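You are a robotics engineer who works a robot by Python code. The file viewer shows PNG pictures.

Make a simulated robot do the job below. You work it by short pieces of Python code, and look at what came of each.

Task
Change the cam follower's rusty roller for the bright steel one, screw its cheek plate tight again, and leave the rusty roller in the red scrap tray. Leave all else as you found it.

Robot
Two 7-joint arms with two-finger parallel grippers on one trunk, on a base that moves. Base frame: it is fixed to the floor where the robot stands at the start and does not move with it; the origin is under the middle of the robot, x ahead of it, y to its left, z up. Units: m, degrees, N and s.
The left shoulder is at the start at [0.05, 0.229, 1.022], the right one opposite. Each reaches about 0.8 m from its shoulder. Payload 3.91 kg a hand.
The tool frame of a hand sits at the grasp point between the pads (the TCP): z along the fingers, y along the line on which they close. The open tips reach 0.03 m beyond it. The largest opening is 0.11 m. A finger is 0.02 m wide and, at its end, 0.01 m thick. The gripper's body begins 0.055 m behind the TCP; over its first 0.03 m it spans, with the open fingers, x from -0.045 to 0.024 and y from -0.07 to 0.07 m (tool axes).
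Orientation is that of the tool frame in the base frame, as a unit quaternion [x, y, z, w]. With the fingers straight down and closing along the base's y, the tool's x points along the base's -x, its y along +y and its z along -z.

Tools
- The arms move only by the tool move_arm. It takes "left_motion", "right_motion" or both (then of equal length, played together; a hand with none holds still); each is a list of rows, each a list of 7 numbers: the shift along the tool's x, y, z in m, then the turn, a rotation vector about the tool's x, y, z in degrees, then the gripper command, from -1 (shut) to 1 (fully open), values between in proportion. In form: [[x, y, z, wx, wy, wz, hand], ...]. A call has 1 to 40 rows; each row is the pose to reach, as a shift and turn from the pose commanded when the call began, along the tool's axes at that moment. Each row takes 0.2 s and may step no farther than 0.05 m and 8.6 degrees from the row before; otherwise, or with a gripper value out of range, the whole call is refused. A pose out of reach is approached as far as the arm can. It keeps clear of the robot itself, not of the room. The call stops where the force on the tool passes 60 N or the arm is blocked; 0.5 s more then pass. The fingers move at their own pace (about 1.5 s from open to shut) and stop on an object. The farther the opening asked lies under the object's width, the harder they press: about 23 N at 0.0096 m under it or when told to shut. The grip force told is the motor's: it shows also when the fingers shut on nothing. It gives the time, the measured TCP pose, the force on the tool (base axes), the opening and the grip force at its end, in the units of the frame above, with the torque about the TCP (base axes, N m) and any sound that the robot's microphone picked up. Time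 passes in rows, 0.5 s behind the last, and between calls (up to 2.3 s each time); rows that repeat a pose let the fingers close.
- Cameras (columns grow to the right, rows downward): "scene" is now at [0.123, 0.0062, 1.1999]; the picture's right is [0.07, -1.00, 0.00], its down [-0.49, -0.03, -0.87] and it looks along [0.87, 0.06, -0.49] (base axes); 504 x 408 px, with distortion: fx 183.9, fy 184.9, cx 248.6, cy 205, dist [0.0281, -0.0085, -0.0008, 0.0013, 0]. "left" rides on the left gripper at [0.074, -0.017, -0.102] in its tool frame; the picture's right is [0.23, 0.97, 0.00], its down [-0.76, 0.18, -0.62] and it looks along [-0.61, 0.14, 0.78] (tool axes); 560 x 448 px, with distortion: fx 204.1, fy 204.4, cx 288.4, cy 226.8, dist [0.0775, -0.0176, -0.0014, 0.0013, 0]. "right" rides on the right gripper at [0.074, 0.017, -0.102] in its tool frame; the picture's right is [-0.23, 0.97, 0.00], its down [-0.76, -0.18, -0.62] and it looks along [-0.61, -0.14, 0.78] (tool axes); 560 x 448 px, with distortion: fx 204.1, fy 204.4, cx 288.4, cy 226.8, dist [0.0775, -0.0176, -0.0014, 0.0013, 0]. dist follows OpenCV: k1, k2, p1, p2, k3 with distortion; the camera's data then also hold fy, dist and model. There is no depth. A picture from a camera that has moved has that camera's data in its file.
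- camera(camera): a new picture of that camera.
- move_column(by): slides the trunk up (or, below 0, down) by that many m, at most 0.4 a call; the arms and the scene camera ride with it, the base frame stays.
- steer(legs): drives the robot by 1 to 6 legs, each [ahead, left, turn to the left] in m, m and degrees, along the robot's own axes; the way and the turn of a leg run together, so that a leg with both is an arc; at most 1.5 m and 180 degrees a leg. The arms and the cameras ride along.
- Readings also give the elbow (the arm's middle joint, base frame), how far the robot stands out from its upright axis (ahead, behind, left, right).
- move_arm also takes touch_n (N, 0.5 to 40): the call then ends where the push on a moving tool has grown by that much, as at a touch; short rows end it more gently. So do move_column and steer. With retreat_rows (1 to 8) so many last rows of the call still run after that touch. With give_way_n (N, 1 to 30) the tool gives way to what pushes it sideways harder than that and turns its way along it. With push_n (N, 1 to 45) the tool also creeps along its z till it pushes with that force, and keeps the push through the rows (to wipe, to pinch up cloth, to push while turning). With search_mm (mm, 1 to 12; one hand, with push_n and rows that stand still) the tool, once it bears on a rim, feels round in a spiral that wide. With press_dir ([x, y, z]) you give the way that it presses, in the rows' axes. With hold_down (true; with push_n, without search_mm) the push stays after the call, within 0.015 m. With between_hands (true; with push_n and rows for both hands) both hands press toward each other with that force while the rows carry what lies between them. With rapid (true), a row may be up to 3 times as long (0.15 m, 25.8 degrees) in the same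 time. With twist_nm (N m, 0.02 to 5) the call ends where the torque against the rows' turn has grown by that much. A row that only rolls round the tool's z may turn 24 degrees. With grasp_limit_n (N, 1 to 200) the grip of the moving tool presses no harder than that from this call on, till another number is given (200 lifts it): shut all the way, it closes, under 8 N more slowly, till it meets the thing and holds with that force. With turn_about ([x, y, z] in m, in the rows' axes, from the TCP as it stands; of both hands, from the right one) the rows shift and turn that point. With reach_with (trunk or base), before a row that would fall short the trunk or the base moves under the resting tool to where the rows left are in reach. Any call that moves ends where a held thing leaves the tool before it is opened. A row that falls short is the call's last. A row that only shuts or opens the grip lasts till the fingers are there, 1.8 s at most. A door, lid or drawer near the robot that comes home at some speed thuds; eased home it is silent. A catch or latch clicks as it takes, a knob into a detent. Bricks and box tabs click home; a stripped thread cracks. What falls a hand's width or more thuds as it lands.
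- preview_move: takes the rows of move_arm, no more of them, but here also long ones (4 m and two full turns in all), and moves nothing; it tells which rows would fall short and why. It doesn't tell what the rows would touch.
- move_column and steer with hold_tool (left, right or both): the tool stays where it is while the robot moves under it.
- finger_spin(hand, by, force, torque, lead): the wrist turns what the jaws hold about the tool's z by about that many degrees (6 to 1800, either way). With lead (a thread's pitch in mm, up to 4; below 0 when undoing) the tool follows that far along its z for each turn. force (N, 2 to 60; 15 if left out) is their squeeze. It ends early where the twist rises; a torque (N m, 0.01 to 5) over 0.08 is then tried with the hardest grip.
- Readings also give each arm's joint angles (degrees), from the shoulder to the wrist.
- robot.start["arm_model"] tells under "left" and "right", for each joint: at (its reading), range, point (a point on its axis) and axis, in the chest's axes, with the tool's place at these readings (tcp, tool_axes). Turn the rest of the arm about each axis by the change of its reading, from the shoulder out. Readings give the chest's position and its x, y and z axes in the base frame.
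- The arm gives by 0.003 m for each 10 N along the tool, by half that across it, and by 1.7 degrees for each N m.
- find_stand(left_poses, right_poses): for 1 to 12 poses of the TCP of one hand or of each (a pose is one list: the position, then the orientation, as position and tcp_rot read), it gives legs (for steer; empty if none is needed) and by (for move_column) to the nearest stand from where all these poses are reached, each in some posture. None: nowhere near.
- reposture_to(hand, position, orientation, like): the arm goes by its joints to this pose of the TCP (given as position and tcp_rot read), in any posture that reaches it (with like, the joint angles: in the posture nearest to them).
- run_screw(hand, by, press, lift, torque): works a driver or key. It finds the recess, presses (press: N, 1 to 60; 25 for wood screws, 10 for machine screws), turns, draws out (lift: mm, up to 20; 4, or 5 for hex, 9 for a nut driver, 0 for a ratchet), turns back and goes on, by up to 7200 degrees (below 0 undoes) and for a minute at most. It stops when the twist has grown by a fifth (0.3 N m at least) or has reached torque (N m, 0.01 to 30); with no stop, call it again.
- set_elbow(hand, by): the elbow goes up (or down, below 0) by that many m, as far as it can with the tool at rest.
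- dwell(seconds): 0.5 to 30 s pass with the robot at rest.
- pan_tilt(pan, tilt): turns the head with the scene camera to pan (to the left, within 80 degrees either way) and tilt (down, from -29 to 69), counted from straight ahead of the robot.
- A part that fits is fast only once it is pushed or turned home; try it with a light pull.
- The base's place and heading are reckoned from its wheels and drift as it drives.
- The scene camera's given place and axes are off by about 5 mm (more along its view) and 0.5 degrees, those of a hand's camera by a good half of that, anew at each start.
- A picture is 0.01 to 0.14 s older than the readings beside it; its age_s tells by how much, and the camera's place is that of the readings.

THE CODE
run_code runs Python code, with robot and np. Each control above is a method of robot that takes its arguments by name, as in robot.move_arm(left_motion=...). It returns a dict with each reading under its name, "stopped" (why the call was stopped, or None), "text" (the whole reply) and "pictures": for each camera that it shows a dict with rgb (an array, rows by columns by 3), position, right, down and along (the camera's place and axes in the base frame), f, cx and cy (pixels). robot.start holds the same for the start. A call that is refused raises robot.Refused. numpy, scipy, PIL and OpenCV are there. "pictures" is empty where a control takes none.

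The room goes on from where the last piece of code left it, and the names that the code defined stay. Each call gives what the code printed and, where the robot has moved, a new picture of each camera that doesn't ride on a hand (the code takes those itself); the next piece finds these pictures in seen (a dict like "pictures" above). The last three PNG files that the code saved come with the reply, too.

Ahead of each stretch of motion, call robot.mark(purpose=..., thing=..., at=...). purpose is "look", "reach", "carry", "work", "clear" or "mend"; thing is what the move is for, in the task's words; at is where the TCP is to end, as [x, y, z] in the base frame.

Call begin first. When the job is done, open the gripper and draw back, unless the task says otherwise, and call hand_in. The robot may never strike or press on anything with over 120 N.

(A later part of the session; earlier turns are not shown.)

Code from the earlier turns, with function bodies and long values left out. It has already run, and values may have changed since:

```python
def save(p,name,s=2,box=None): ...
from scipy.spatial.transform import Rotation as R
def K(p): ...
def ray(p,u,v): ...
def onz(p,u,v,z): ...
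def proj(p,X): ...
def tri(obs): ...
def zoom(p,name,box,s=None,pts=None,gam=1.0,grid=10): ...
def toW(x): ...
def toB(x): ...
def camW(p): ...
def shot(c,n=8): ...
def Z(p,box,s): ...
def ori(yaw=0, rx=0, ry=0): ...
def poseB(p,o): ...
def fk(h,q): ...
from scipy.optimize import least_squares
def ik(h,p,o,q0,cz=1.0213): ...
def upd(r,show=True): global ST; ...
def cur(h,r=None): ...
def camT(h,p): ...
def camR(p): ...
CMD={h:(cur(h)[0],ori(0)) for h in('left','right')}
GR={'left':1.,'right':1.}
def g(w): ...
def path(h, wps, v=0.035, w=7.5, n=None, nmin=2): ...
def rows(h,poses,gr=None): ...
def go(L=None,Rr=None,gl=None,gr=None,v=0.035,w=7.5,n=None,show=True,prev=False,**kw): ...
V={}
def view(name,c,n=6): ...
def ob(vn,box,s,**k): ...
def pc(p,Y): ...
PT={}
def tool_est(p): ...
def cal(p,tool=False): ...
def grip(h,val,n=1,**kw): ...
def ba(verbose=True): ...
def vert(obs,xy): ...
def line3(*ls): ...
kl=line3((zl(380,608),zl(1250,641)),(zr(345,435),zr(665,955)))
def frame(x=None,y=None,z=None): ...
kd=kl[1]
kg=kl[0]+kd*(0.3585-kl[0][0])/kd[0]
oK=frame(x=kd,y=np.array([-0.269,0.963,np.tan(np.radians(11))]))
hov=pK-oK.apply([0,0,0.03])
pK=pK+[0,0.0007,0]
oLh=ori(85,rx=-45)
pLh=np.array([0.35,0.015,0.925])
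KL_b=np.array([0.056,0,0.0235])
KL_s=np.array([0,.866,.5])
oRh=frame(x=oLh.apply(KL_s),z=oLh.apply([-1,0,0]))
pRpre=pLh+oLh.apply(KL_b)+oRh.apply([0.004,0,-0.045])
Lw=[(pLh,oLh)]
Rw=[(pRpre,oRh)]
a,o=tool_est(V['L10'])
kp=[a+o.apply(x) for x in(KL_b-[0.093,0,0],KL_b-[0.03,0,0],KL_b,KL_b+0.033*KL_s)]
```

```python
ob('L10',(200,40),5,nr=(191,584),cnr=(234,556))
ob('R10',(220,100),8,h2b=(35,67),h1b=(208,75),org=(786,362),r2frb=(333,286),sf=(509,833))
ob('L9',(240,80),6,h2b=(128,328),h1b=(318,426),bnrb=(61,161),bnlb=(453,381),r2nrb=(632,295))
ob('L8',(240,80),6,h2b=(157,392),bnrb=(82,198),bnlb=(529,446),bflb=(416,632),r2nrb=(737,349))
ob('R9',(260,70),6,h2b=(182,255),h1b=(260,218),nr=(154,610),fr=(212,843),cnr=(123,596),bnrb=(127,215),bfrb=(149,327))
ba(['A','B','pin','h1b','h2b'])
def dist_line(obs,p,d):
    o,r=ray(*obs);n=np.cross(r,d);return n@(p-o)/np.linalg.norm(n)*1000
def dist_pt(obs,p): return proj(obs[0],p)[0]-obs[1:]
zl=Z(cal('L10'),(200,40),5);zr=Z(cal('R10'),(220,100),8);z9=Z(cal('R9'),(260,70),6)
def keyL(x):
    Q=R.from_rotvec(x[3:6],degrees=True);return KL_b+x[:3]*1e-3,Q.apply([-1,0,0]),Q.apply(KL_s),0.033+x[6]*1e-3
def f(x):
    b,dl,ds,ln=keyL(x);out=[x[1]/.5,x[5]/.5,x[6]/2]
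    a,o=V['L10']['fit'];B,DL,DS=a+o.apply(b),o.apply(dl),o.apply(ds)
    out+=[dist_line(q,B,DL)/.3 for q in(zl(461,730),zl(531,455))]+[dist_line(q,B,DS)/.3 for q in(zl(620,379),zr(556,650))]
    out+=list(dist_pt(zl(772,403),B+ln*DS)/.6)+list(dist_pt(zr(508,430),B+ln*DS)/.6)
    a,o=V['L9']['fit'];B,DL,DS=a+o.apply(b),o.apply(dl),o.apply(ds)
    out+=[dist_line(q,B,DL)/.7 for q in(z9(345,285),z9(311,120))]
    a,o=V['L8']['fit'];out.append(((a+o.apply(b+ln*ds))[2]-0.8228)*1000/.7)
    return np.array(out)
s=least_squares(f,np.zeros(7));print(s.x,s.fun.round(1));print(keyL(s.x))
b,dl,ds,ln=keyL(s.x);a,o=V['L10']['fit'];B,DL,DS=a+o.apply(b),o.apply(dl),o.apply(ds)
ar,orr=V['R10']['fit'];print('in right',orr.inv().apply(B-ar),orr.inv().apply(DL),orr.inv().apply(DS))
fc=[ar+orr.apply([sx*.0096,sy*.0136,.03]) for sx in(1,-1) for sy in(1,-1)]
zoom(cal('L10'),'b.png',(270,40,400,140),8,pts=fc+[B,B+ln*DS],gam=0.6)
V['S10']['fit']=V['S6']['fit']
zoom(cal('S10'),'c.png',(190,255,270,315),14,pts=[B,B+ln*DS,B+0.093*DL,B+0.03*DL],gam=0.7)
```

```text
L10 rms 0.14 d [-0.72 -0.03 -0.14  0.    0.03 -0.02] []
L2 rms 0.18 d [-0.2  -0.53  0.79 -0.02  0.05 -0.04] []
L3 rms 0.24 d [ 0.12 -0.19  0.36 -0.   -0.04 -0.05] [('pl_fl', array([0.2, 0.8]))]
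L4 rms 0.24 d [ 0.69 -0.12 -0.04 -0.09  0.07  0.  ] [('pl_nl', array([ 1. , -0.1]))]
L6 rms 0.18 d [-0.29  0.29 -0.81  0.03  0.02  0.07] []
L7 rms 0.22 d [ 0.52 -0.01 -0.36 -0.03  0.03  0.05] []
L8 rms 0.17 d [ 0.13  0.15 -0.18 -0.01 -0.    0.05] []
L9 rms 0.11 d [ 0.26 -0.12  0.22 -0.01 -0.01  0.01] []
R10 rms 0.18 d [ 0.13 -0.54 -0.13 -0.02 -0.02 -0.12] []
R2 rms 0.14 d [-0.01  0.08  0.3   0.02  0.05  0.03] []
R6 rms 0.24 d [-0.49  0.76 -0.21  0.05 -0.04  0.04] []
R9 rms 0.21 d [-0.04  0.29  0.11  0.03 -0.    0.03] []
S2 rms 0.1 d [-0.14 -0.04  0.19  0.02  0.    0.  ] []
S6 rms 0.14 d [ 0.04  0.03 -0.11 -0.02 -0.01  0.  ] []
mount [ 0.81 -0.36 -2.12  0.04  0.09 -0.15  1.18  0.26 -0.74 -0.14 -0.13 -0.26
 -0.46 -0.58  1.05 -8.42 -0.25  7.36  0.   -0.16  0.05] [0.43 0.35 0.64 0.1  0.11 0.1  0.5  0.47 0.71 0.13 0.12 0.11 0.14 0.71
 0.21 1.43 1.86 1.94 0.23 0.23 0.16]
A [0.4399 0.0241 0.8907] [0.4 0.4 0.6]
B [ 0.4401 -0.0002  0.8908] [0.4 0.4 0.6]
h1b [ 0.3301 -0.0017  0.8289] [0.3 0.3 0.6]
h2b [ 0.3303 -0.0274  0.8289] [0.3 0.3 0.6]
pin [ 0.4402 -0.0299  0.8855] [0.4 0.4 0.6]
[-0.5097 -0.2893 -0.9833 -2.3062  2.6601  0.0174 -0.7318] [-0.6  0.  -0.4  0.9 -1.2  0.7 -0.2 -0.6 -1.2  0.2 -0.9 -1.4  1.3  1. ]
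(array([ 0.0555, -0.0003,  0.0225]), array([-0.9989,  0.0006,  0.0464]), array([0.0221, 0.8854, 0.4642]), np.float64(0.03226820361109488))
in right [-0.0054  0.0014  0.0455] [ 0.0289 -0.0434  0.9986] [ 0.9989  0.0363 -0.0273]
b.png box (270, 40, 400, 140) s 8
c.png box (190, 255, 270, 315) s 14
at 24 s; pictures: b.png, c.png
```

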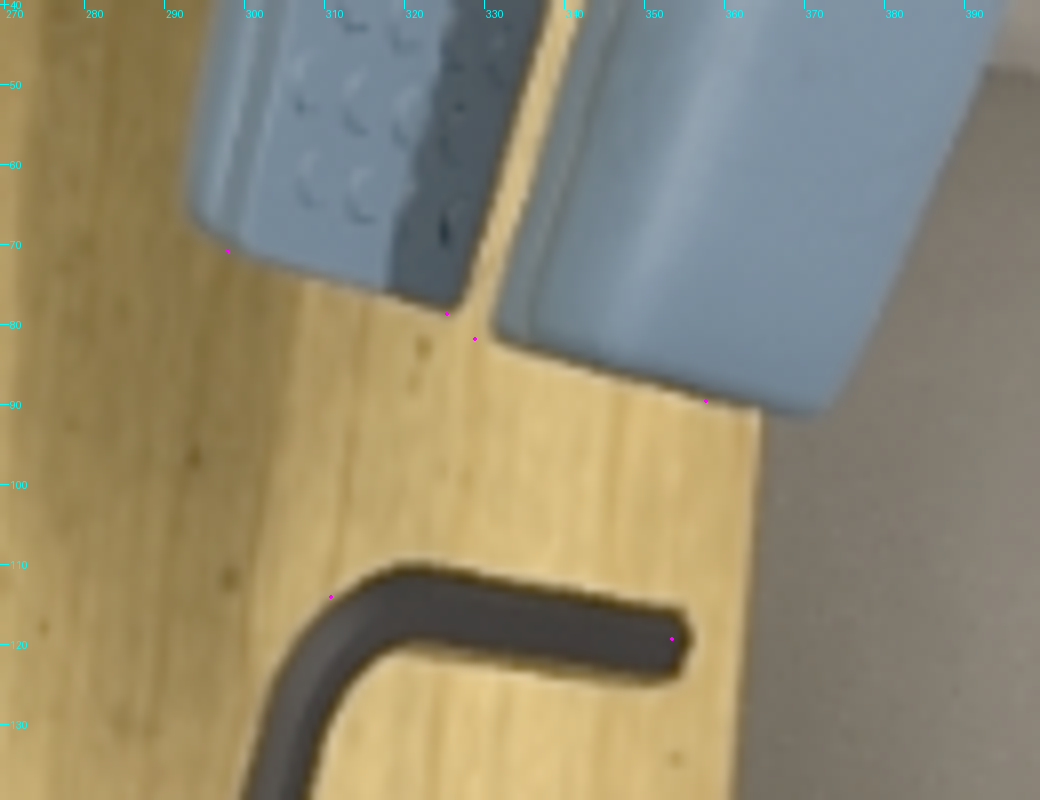

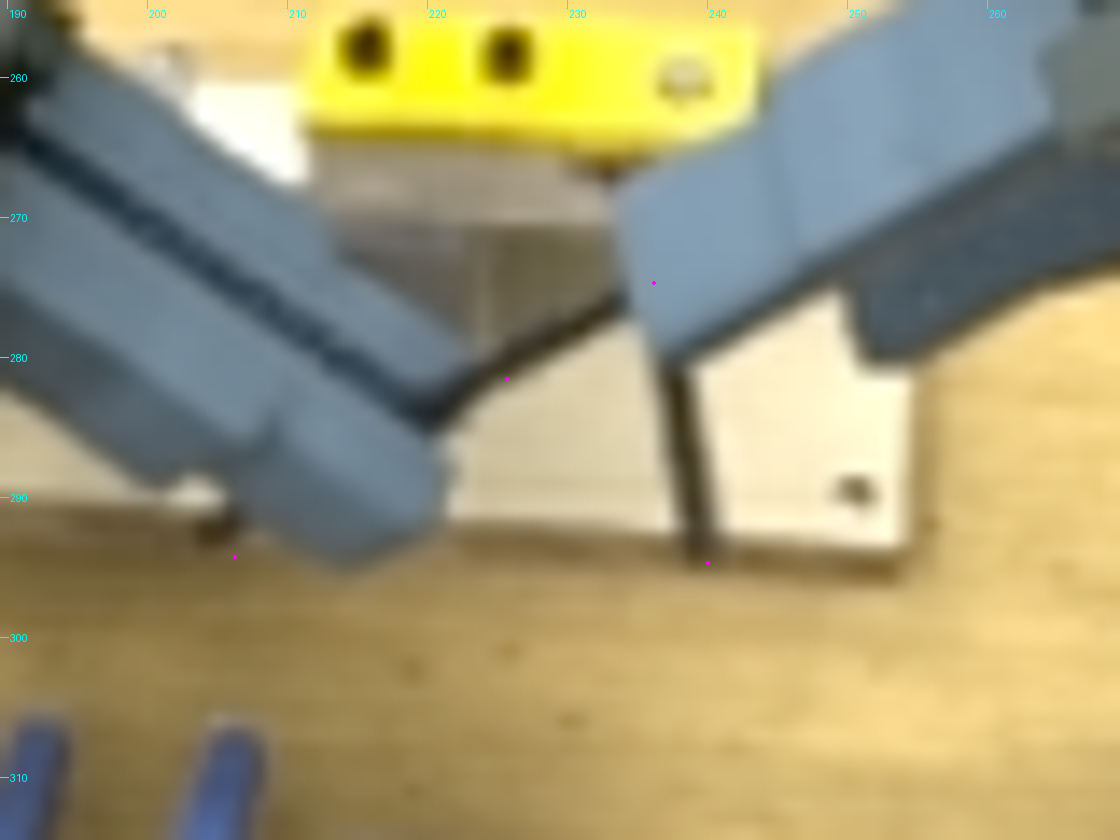

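```python
zs=Z(cal('S10'),(190,255),14)
def f2(x):
    b,dl,ds,ln=keyL(x);a,o=V['L10']['fit'];B,DL,DS=a+o.apply(b)+x[7:10]*1e-3,o.apply(dl),o.apply(ds)
    return np.r_[f(x[:7]),x[7:10]/1.2,[dist_line(q,B,DL)/.4 for q in(zs(610,311),zs(450,402),zs(215,527))],dist_line(zs(692,480),B,DS)/.4]
s=least_squares(f2,np.zeros(10));print(s.x,s.fun.round(1))
b,dl,ds,ln=keyL(s.x);a,o=V['L10']['fit'];B,DL,DS=a+o.apply(b),o.apply(dl),o.apply(ds)
oG=frame(x=DS,z=DL);pG=B+oG.apply([0.004,0,0.006])
def fix(vn,p,o):
    a,q=V[vn].get('fit') or tool_est(V[vn]);c,d=V[vn]['cmd'];return np.array(p)+c-a,d*q.inv()*o
robot.mark(purpose="reach",thing="hex key",at=list(toB(pG)))
go(Rr=[fix('R10',pG-oG.apply([0,0,0.035]),oG),fix('R10',pG,oG)],gr=g(0.016),v=0.015)
view('L11','left');zoom(cal('L11'),'a.png',(240,60,400,220),6,gam=0.6)
grip('right',-1)
view('L12','left');zoom(cal('L12'),'b.png',(240,60,400,220),6,gam=0.6)
view('R12','right');zoom(cal('R12'),'c.png',(220,120,360,260),7,gam=0.6)
```

```text
[ 0.1562 -0.3813 -0.9088 -2.5695 -0.7645  0.2651 -0.7183 -0.1811 -0.1026
 -0.1596] [-0.8  0.5 -0.4  0.9 -0.9 -0.6 -0.5 -1.1 -0.   0.3 -1.2 -2.8  1.1  1.1
 -0.2 -0.1 -0.1  0.2  0.8 -0.9 -0. ]
stopped: None clock 25.7
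left [0.35   0.015  0.9251] ypr [ 85.2 -45.1  -0.4] F [-0.6 -0.5 -0.1] M [0.019 0.006 0.03 ] w 0.0044 23.1 q [108.1, 63.6, -101.6, 130.8, 121.3, -47.9, 142.4]
right [ 0.3427 -0.0357  0.9433] ypr [22.2 45.1 -7.6] F [0.3 0.2 0.7] M [ 0.025 -0.013  0.   ] w 0.0163 0.1 q [83.1, 32.1, -71.0, 127.9, -95.5, 61.2, -108.8]
>> right joints allow a turn about the tool's z of: [280.0, -60.0]
a.png box (240, 60, 400, 220) s 6
stopped: None clock 26.2
left [0.3499 0.015  0.925 ] ypr [ 84.9 -45.   -0.2] F [ 0.1 -0.2  0. ] M [-0.06   0.024 -0.04 ] w 0.0044 23.3 q [107.9, 63.6, -101.5, 130.7, 121.4, -47.9, 142.1]
right [ 0.3416 -0.0362  0.943 ] ypr [22.4 45.1 -7.3] F [ 0.5 -0.5 -0.1] M [-0.017 -0.047  0.02 ] w 0.0047 22.9 q [82.9, 32.2, -71.0, 128.0, -95.6, 61.1, -108.9]
>> right joints allow a turn about the tool's z of: [280.0, -60.0]
b.png box (240, 60, 400, 220) s 6
c.png box (220, 120, 360, 260) s 7
at 26 s; pictures: scene, a.png, b.png, c.png
```

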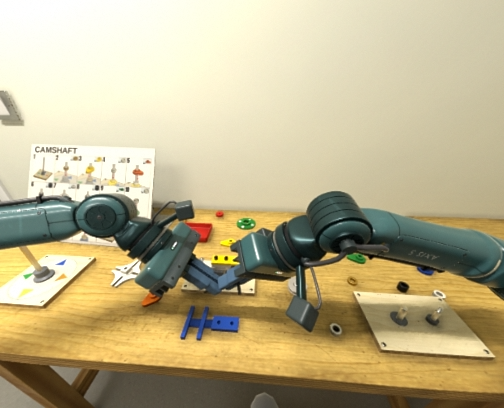

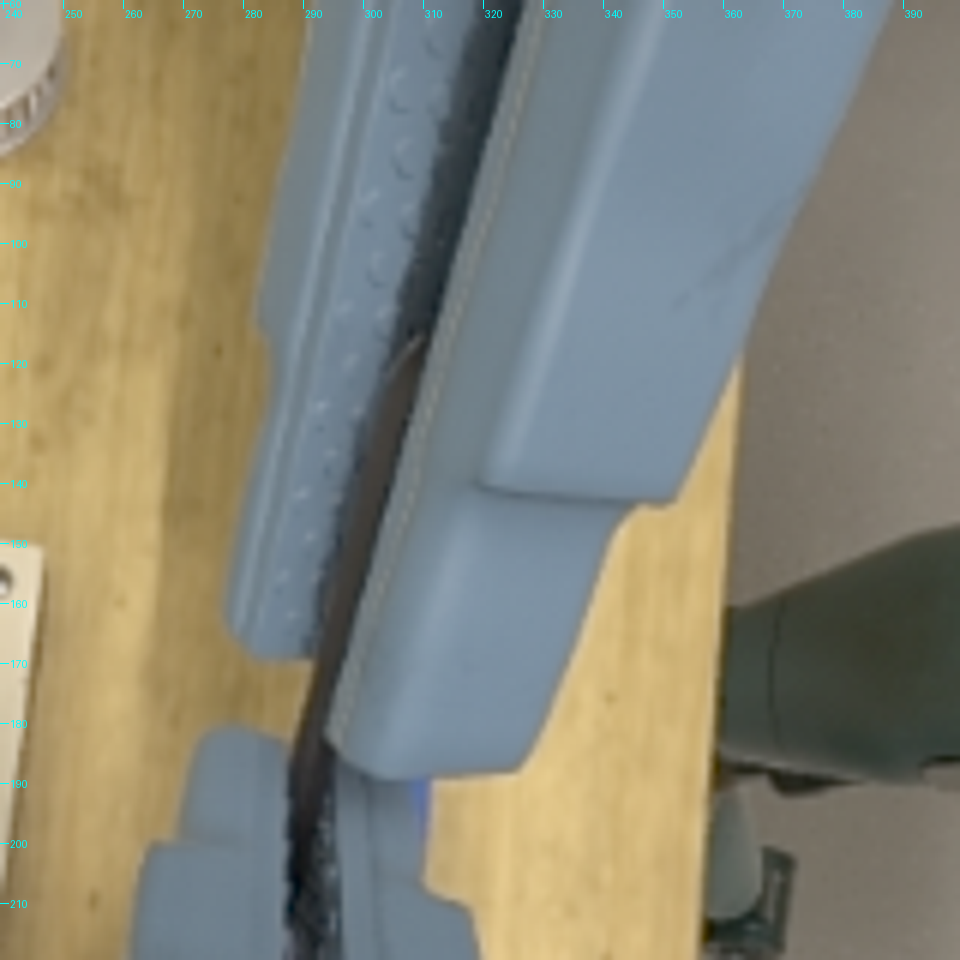

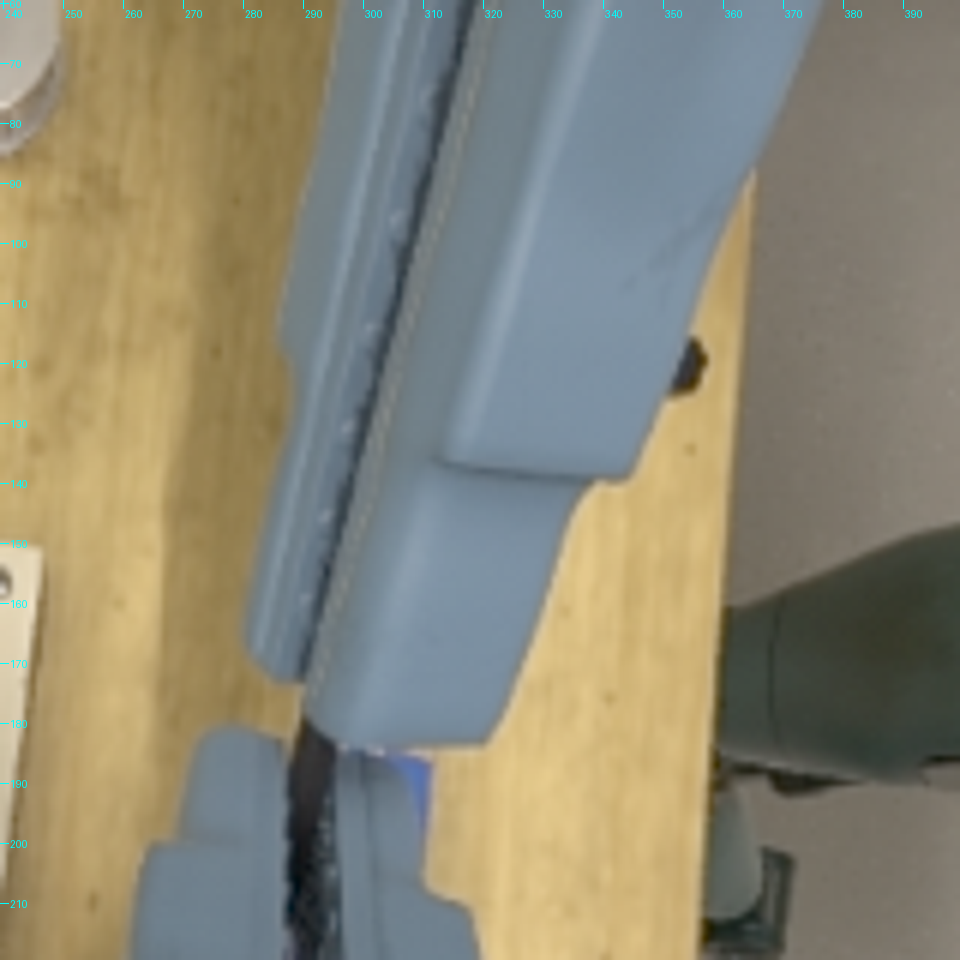

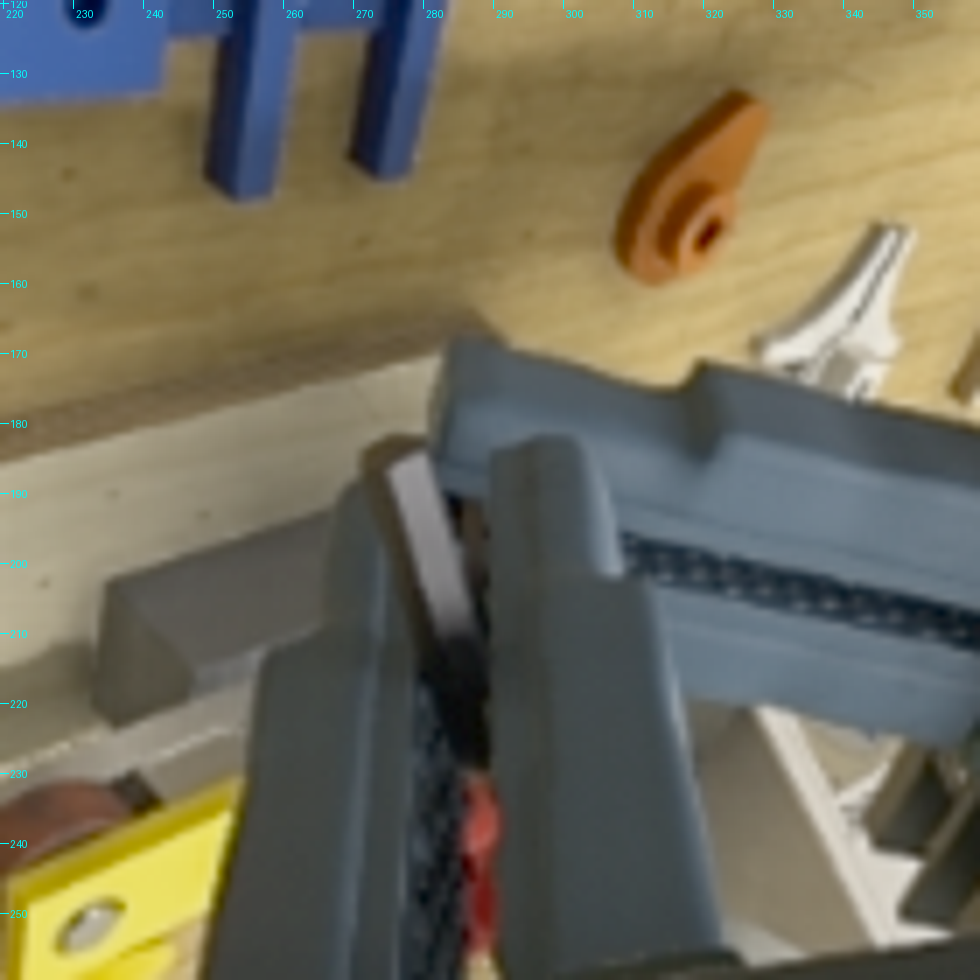

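```python
HAND1={h:CMD[h] for h in CMD}
TIP=np.array([-0.004,0,0.087])
PARKL=(np.array([0.405,0.085,0.925]),ori(-90,rx=-45))
robot.mark(purpose="clear",thing="hex key",at=list(toB(PARKL[0])))
pl,ol=CMD['left']
ps=[(pl,ol)]*2+[(pl+ol.apply([0,0,-d]),ol) for d in(0.004,0.014,0.026)]
upd(robot.move_arm(left_motion=rows('left',ps,g(0.024))));CMD['left']=ps[-1];GR['left']=g(0.024)
view('L13','left');view('R13','right')
def tipto(p,o): return (np.array(p)-o.apply(TIP),o)
if abs(ST['right_gripper_width']-0.0047)<0.001:
    tgt=tipto(PT['A']+[0,0,0.010],ori(0))
    robot.mark(purpose="carry",thing="hex key",at=list(toB(tgt[0])))
    Lw=[([0.375,0.085,0.945],ori(20,rx=-45)),PARKL];Rw=[tipto([0.37,0.0,0.908],ori(12,rx=28)),tipto([0.425,0.02,0.912],ori(2,rx=5)),tgt]
    go(L=Lw,Rr=Rw,prev=True)
    go(L=Lw,Rr=Rw,w=8)
    view('L14','left');view('R14','right');view('S14','scene')
    a,o=tool_est(V['R14']);kp=[a+o.apply(TIP),a+o.apply(TIP-[0,0,.05]),PT['A'],PT['B'],PT['pin']]
    zoom(cal('L14'),'a.png',(270,90,420,250),7,pts=kp,gam=0.6)
    zoom(cal('R14'),'b.png',(220,110,350,220),9,pts=kp,gam=0.6)
    a,o=tool_est(V['R13']);kp=[a+o.apply(TIP),a+o.apply(TIP-[0,0,.05])]
    zoom(cal('L13'),'c.png',(230,130,350,260),8,pts=kp,gam=0.6)
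```

```text
stopped: None clock 28.1
left [0.3498 0.0327 0.943 ] ypr [ 85.1 -45.3  -0.3] F [ 0.2  1.1 -0.3] M [-0.013 -0.025  0.   ] w 0.024 0.1 q [109.3, 67.0, -99.2, 129.9, 125.3, -52.5, 139.6]
right [ 0.3415 -0.0361  0.943 ] ypr [22.3 45.  -7.7] F [-0.4  0.1  0.5] M [-0.022  0.004  0.03 ] w 0.0045 23.3 q [82.9, 32.2, -71.0, 128.0, -95.7, 61.2, -108.8]
>> left joints allow a turn about the tool's z of: [320.0, -60.0]
every row is in reach
stopped: None clock 33.4
left [0.4038 0.0855 0.9258] ypr [-89.9 -45.   -0.2] F [ 0.  -0.1 -0.4] M [0.001 0.032 0.03 ] w 0.024 0.1 q [87.9, 68.9, -80.7, 117.2, 124.1, -63.9, -47.1]
right [0.4356 0.0238 0.9862] ypr [-0.   0.2 -0.1] F [-0.7 -0.  -1.4] M [ 0.012 -0.038  0.03 ] w 0.0045 23.0 q [106.6, -5.8, -82.3, 69.7, -76.4, 100.8, -102.1]
>> left joints allow a turn about the tool's z of: [130.0, -240.0]
>> right joints allow a turn about the tool's z of: [300.0, -70.0]
a.png box (270, 90, 420, 250) s 7
b.png box (220, 110, 350, 220) s 9
c.png box (230, 130, 350, 260) s 8
at 33 s; pictures: scene, a.png, b.png, c.png
```

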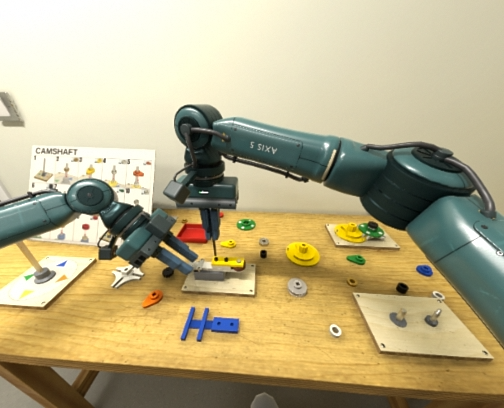

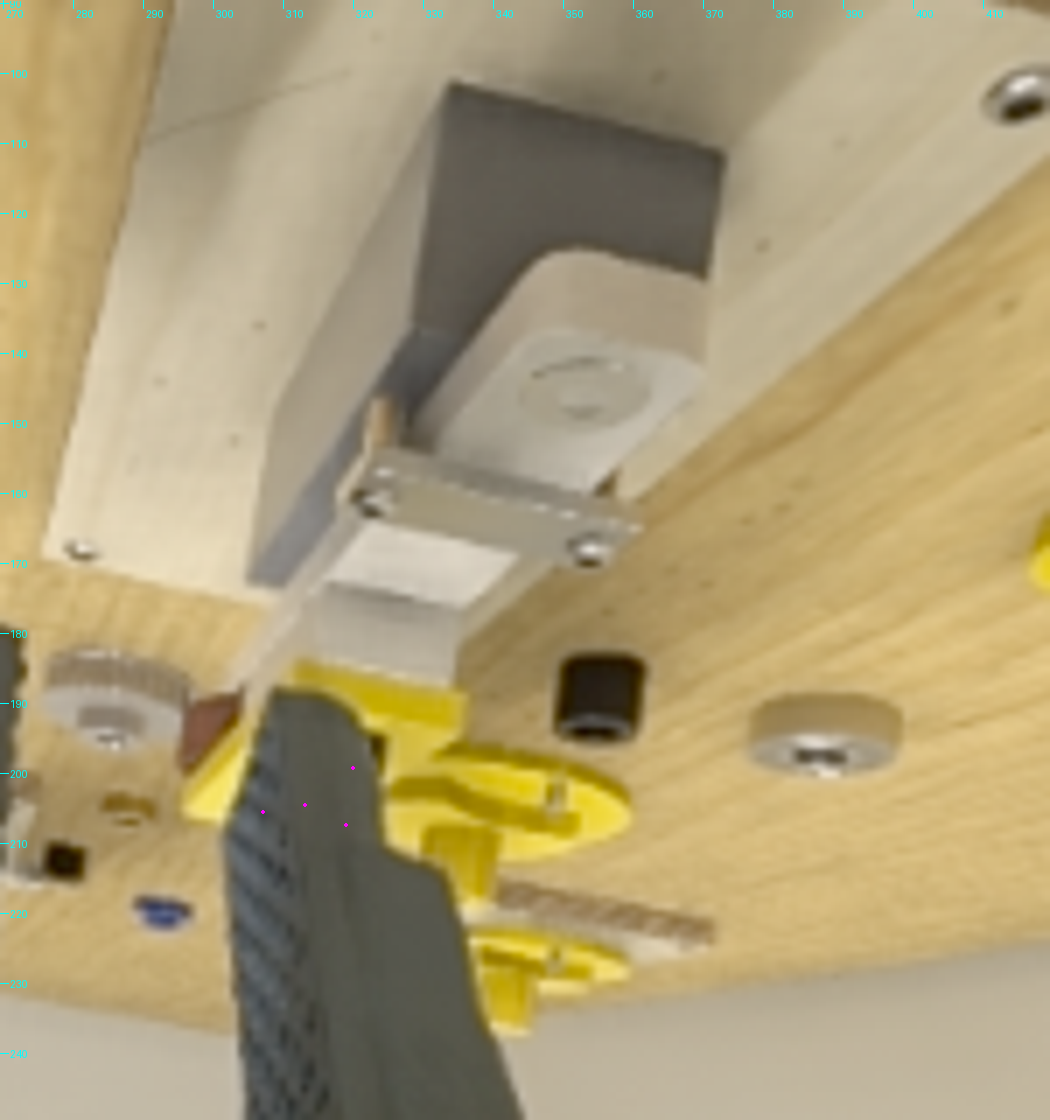

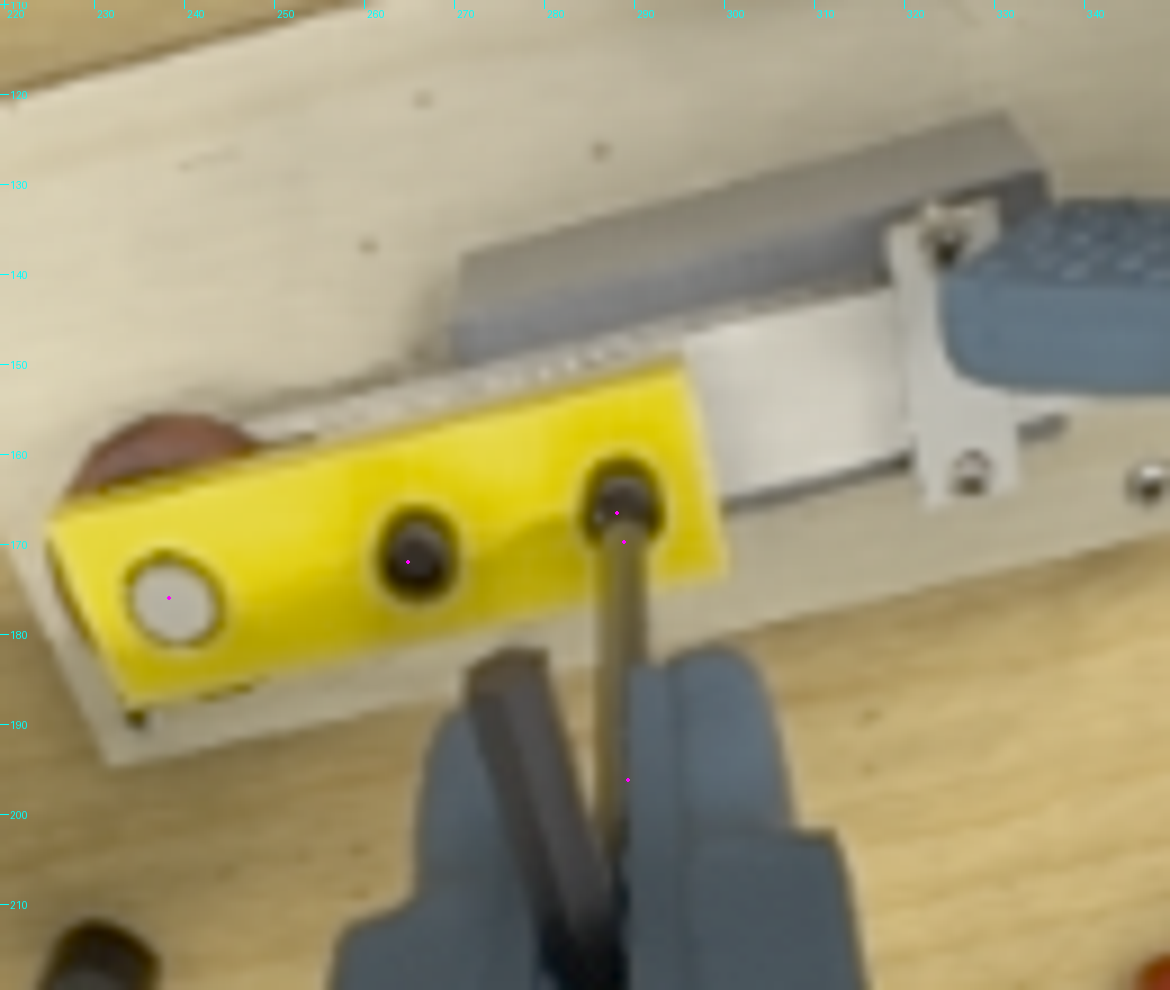

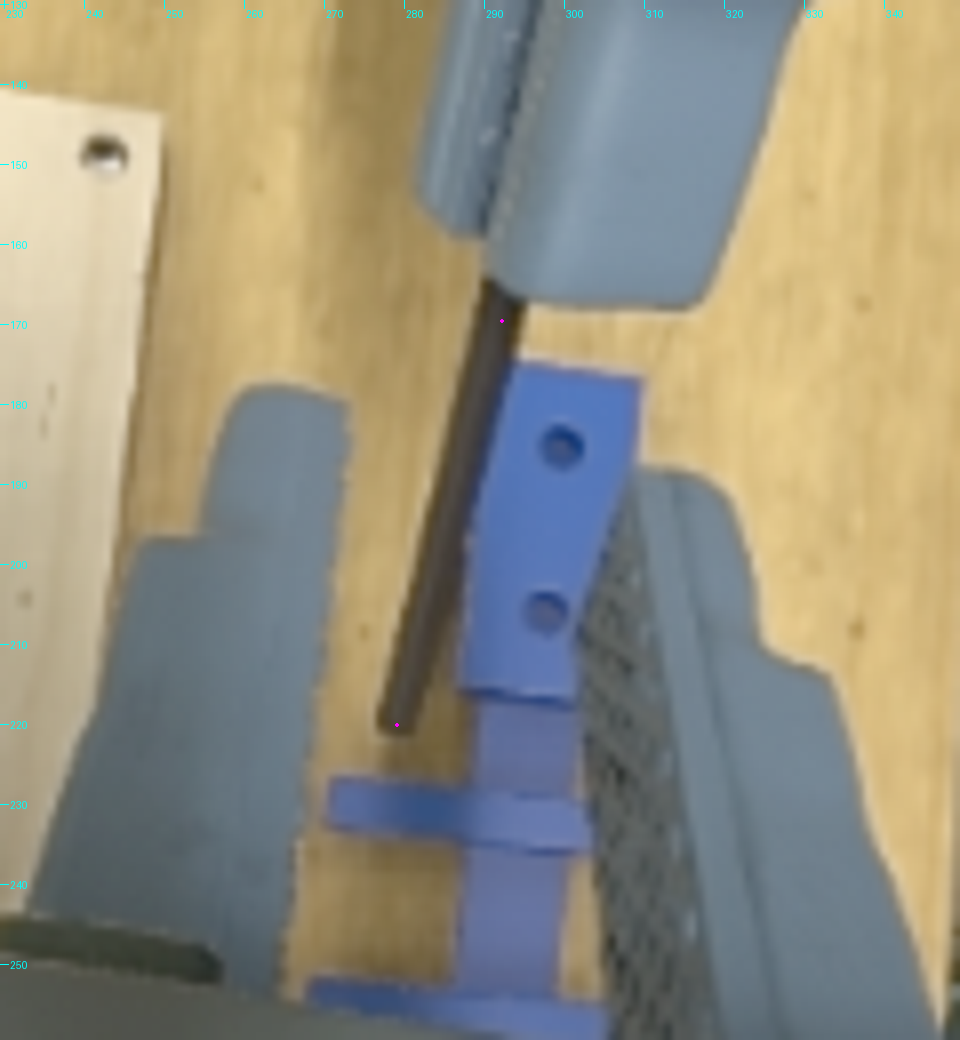

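```python
ob('R14',(220,110),9,pin=(174,599),B=(416,561),pl_nr=(47,520),pl_nl=(684,369),pl_fl=(727,576),sf=(971,472),fl=(1148,482))
ob('L14',(270,90),7,nr=(81,548),fl=(1020,96),sn=(373,499),sf=(590,547),roller=(820,755),pivot=(585,392),pl_fl=(462,729),cnr=(43,555))
ob('L13',(230,130),8,nr=(104,155),cnr=(163,116),h2b=(563,446),h1b=(546,611),bnrb=(643,377))
TIP=np.array([-0.004,0,0.0877])
PARKL=(np.array([0.432,0.112,0.925]),ori(-90,rx=-45))
tgt=tipto(PT['A']+[0,0,0.0075],ori(0))
robot.mark(purpose="reach",thing="first cheek plate screw",at=list(toB(tgt[0])))
go(L=[PARKL],Rr=[tgt],v=0.015)
view('L15','left');view('R15','right')
a,o=tool_est(V['R15']);kp=[a+o.apply(TIP),a+o.apply(TIP-[0,0,.05]),PT['A'],PT['B'],PT['pin']];print(kp[0])
zoom(cal('L15'),'a.png',(250,160,330,260),12,pts=kp,gam=0.6)
zoom(cal('R15'),'b.png',(220,130,320,210),12,pts=kp,gam=0.6)
```

```text
stopped: None clock 34.7
left [0.4324 0.1127 0.9252] ypr [-89.8 -44.9  -0.1] F [ 0.4 -0.4 -0.6] M [-0.025  0.013  0.01 ] w 0.024 0.1 q [86.7, 68.2, -79.7, 109.5, 126.1, -68.1, -53.3]
right [0.4343 0.0228 0.9863] ypr [-0.   0.2 -0.1] F [-0.1  0.8 -0.5] M [ 0.009 -0.029  0.01 ] w 0.0045 23.0 q [106.5, -5.7, -82.4, 69.8, -76.5, 100.7, -102.1]
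>> left joints allow a turn about the tool's z of: [120.0, -230.0]
>> right joints allow a turn about the tool's z of: [300.0, -70.0]
[0.439  0.0245 0.8985]
a.png box (250, 160, 330, 260) s 12
b.png box (220, 130, 320, 210) s 12
at 35 s; pictures: scene, a.png, b.png
```

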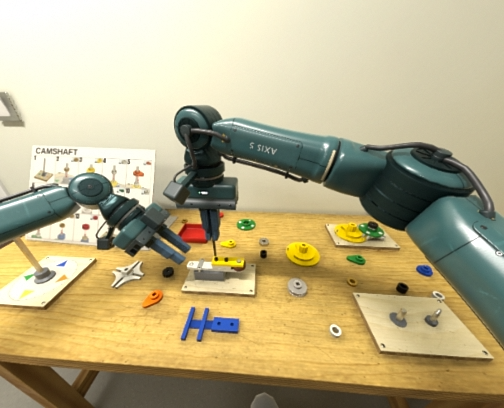

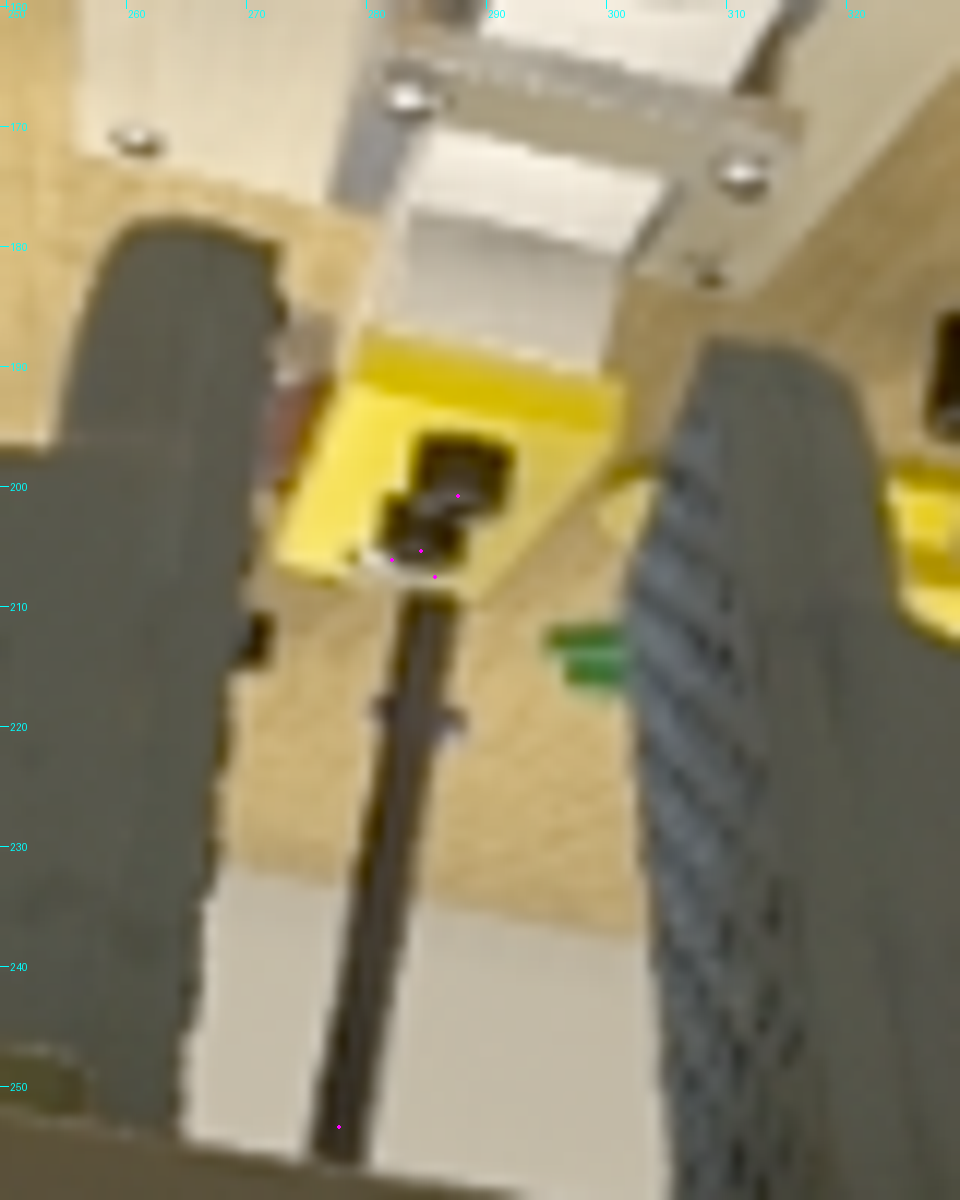

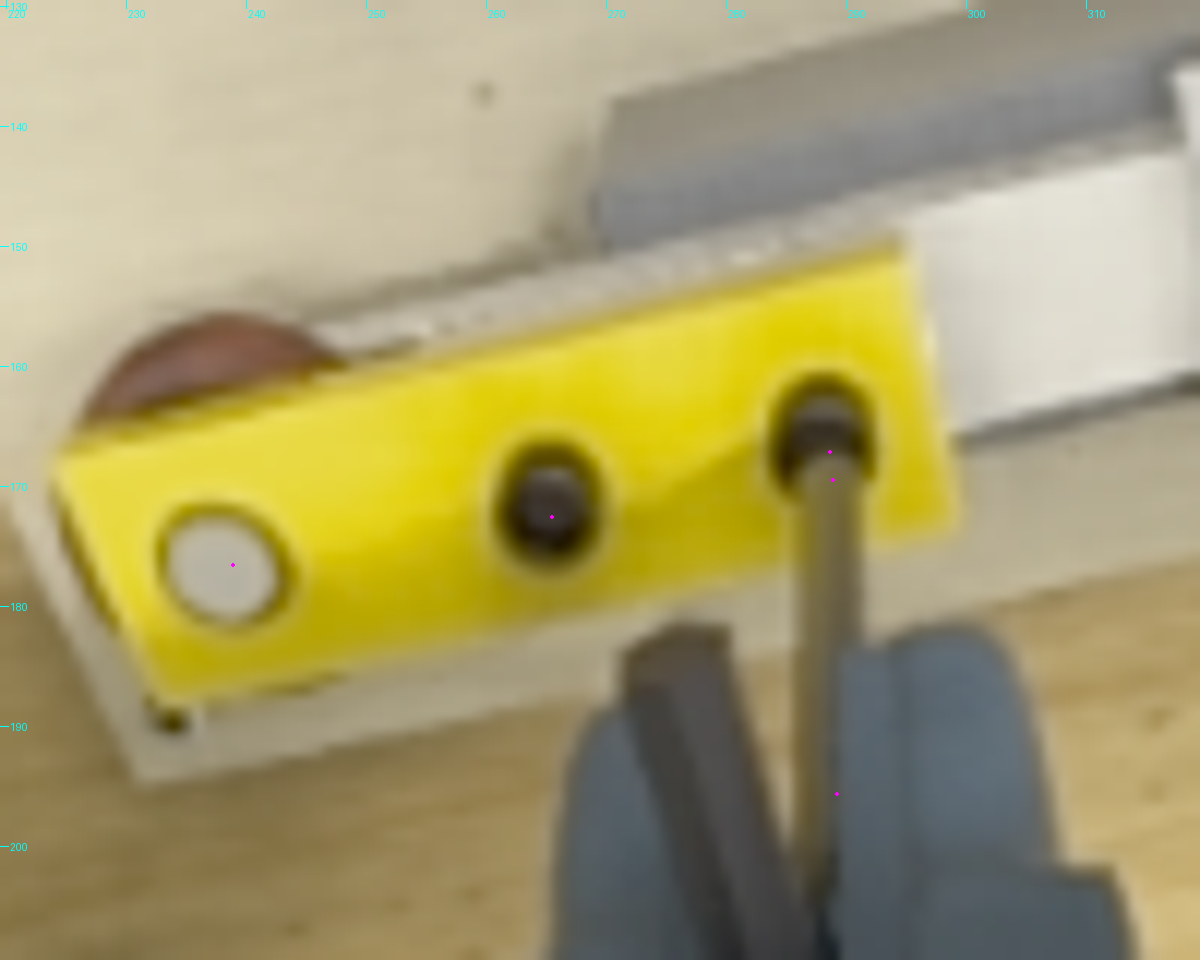

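```python
robot.mark(purpose="work",thing="first cheek plate screw",at=list(toB(tgt[0]-[0,0,0.01])))
upd(robot.run_screw(hand='right',by=-1080,press=10,lift=5));CMD['right']=cur('right')
def look2(i):
    view(f'L{i}','left');view(f'R{i}','right')
    a,o=tool_est(V[f'R{i}']);kp=[a+o.apply(TIP),a+o.apply(TIP-[0,0,.05]),PT['A'],PT['B'],PT['pin']];print('tip',kp[0])
    u,v=proj(cal(f'L{i}'),PT['A'])[0].astype(int)
    zoom(cal(f'L{i}'),'a.png',(u-38,v-25,u+38,v+60),11,pts=kp,gam=0.6)
    zoom(cal(f'R{i}'),'b.png',(235,130,335,230),9,pts=kp,gam=0.6)
look2(16)
```

```text
stopped: None clock 97.9
left [0.4319 0.1131 0.9252] ypr [-89.8 -44.9  -0.1] F [-0.6  0.2 -0.6] M [0.041 0.002 0.04 ] w 0.024 0.0 q [86.9, 68.3, -79.6, 109.6, 126.2, -68.2, -53.2]
right [0.4396 0.0213 0.9817] ypr [32.4 -0.9  2. ] F [0.3 0.7 0.1] M [-0.015  0.016  0.   ] w 0.0045 23.3 q [105.6, -6.8, -82.2, 66.6, -76.2, 102.8, -136.4]
>> turned: -474.0
tip [0.4397 0.023  0.8938]
a.png box (np.int64(249), np.int64(176), np.int64(325), np.int64(261)) s 11
b.png box (235, 130, 335, 230) s 9
at 98 s; pictures: scene, a.png, b.png
```

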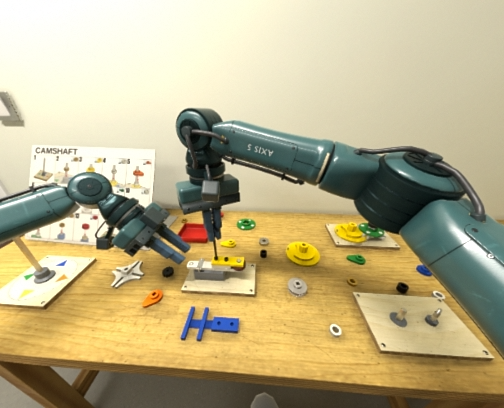

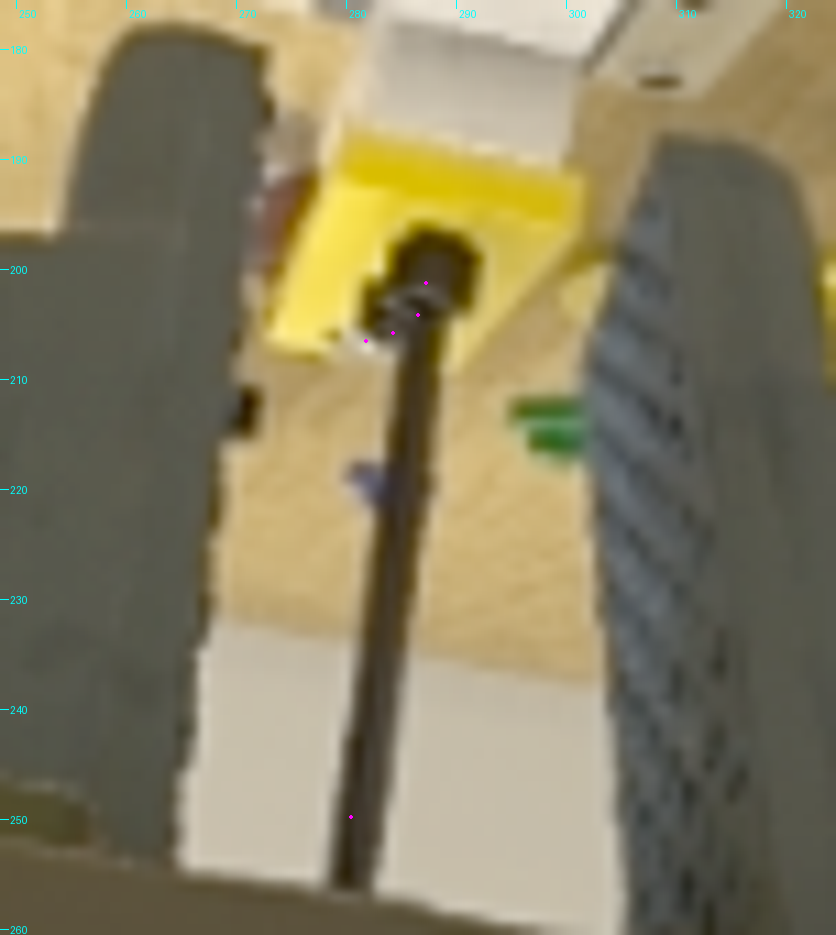

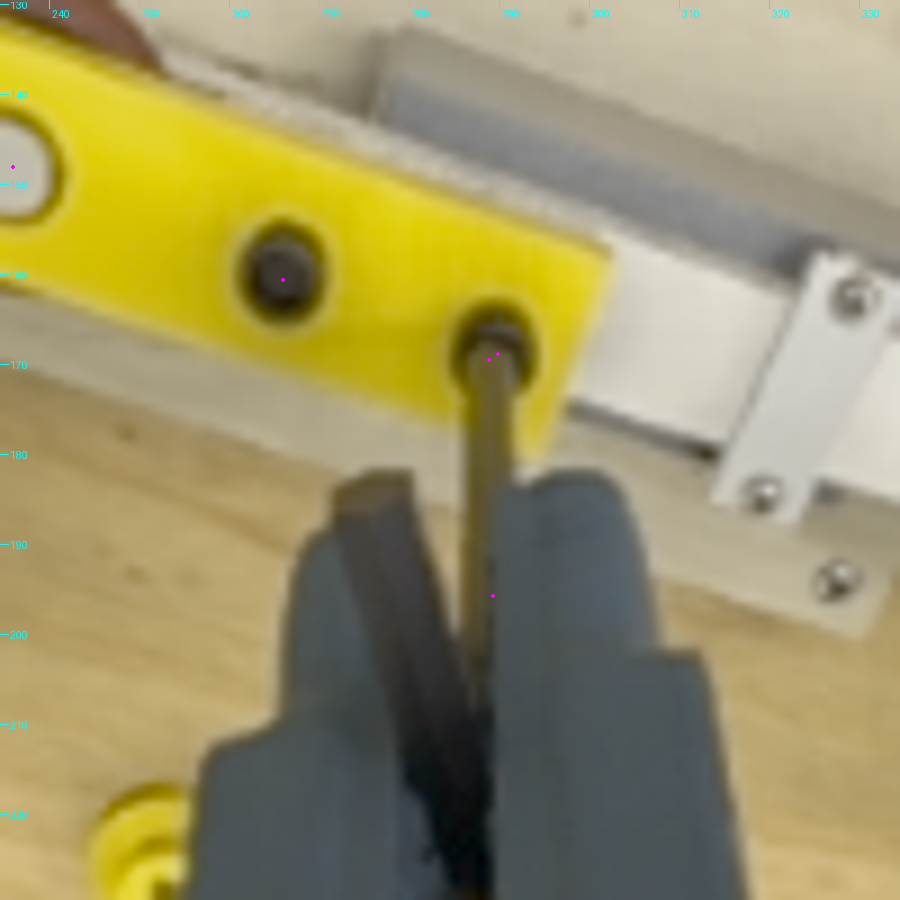

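```python
TIP=np.array([-0.004,0,0.087])
tgt=tipto(PT['B']+[0,0,0.005],ori(20))
robot.mark(purpose="reach",thing="second cheek plate screw",at=list(toB(tgt[0])))
go(Rr=[tipto(PT['A']+[0,-0.002,0.009],ori(30,ry=1)),tipto(PT['B']+[0,0.003,0.009],ori(20)),tgt],v=0.01)
look2(17)
```

```text
stopped: None clock 99.4
left [0.4307 0.1135 0.9223] ypr [-89.8 -44.9  -0.1] F [-0.4 -0.2  0.1] M [0.016 0.015 0.01 ] w 0.024 0.2 q [86.8, 68.3, -79.7, 109.6, 126.1, -68.1, -53.2]
right [ 0.4346 -0.0007  0.9814] ypr [19.9  0.1  0. ] F [ 0.4 -0.1  0.1] M [-0.016 -0.015 -0.01 ] w 0.0045 23.0 q [105.7, -1.1, -82.4, 75.0, -76.4, 100.8, -121.5]
>> right joints allow a turn about the tool's z of: [330.0, -50.0]
tip [0.4389 0.0014 0.8944]
a.png box (np.int64(249), np.int64(177), np.int64(325), np.int64(262)) s 11
b.png box (235, 130, 335, 230) s 9
at 99 s; pictures: scene, a.png, b.png
```

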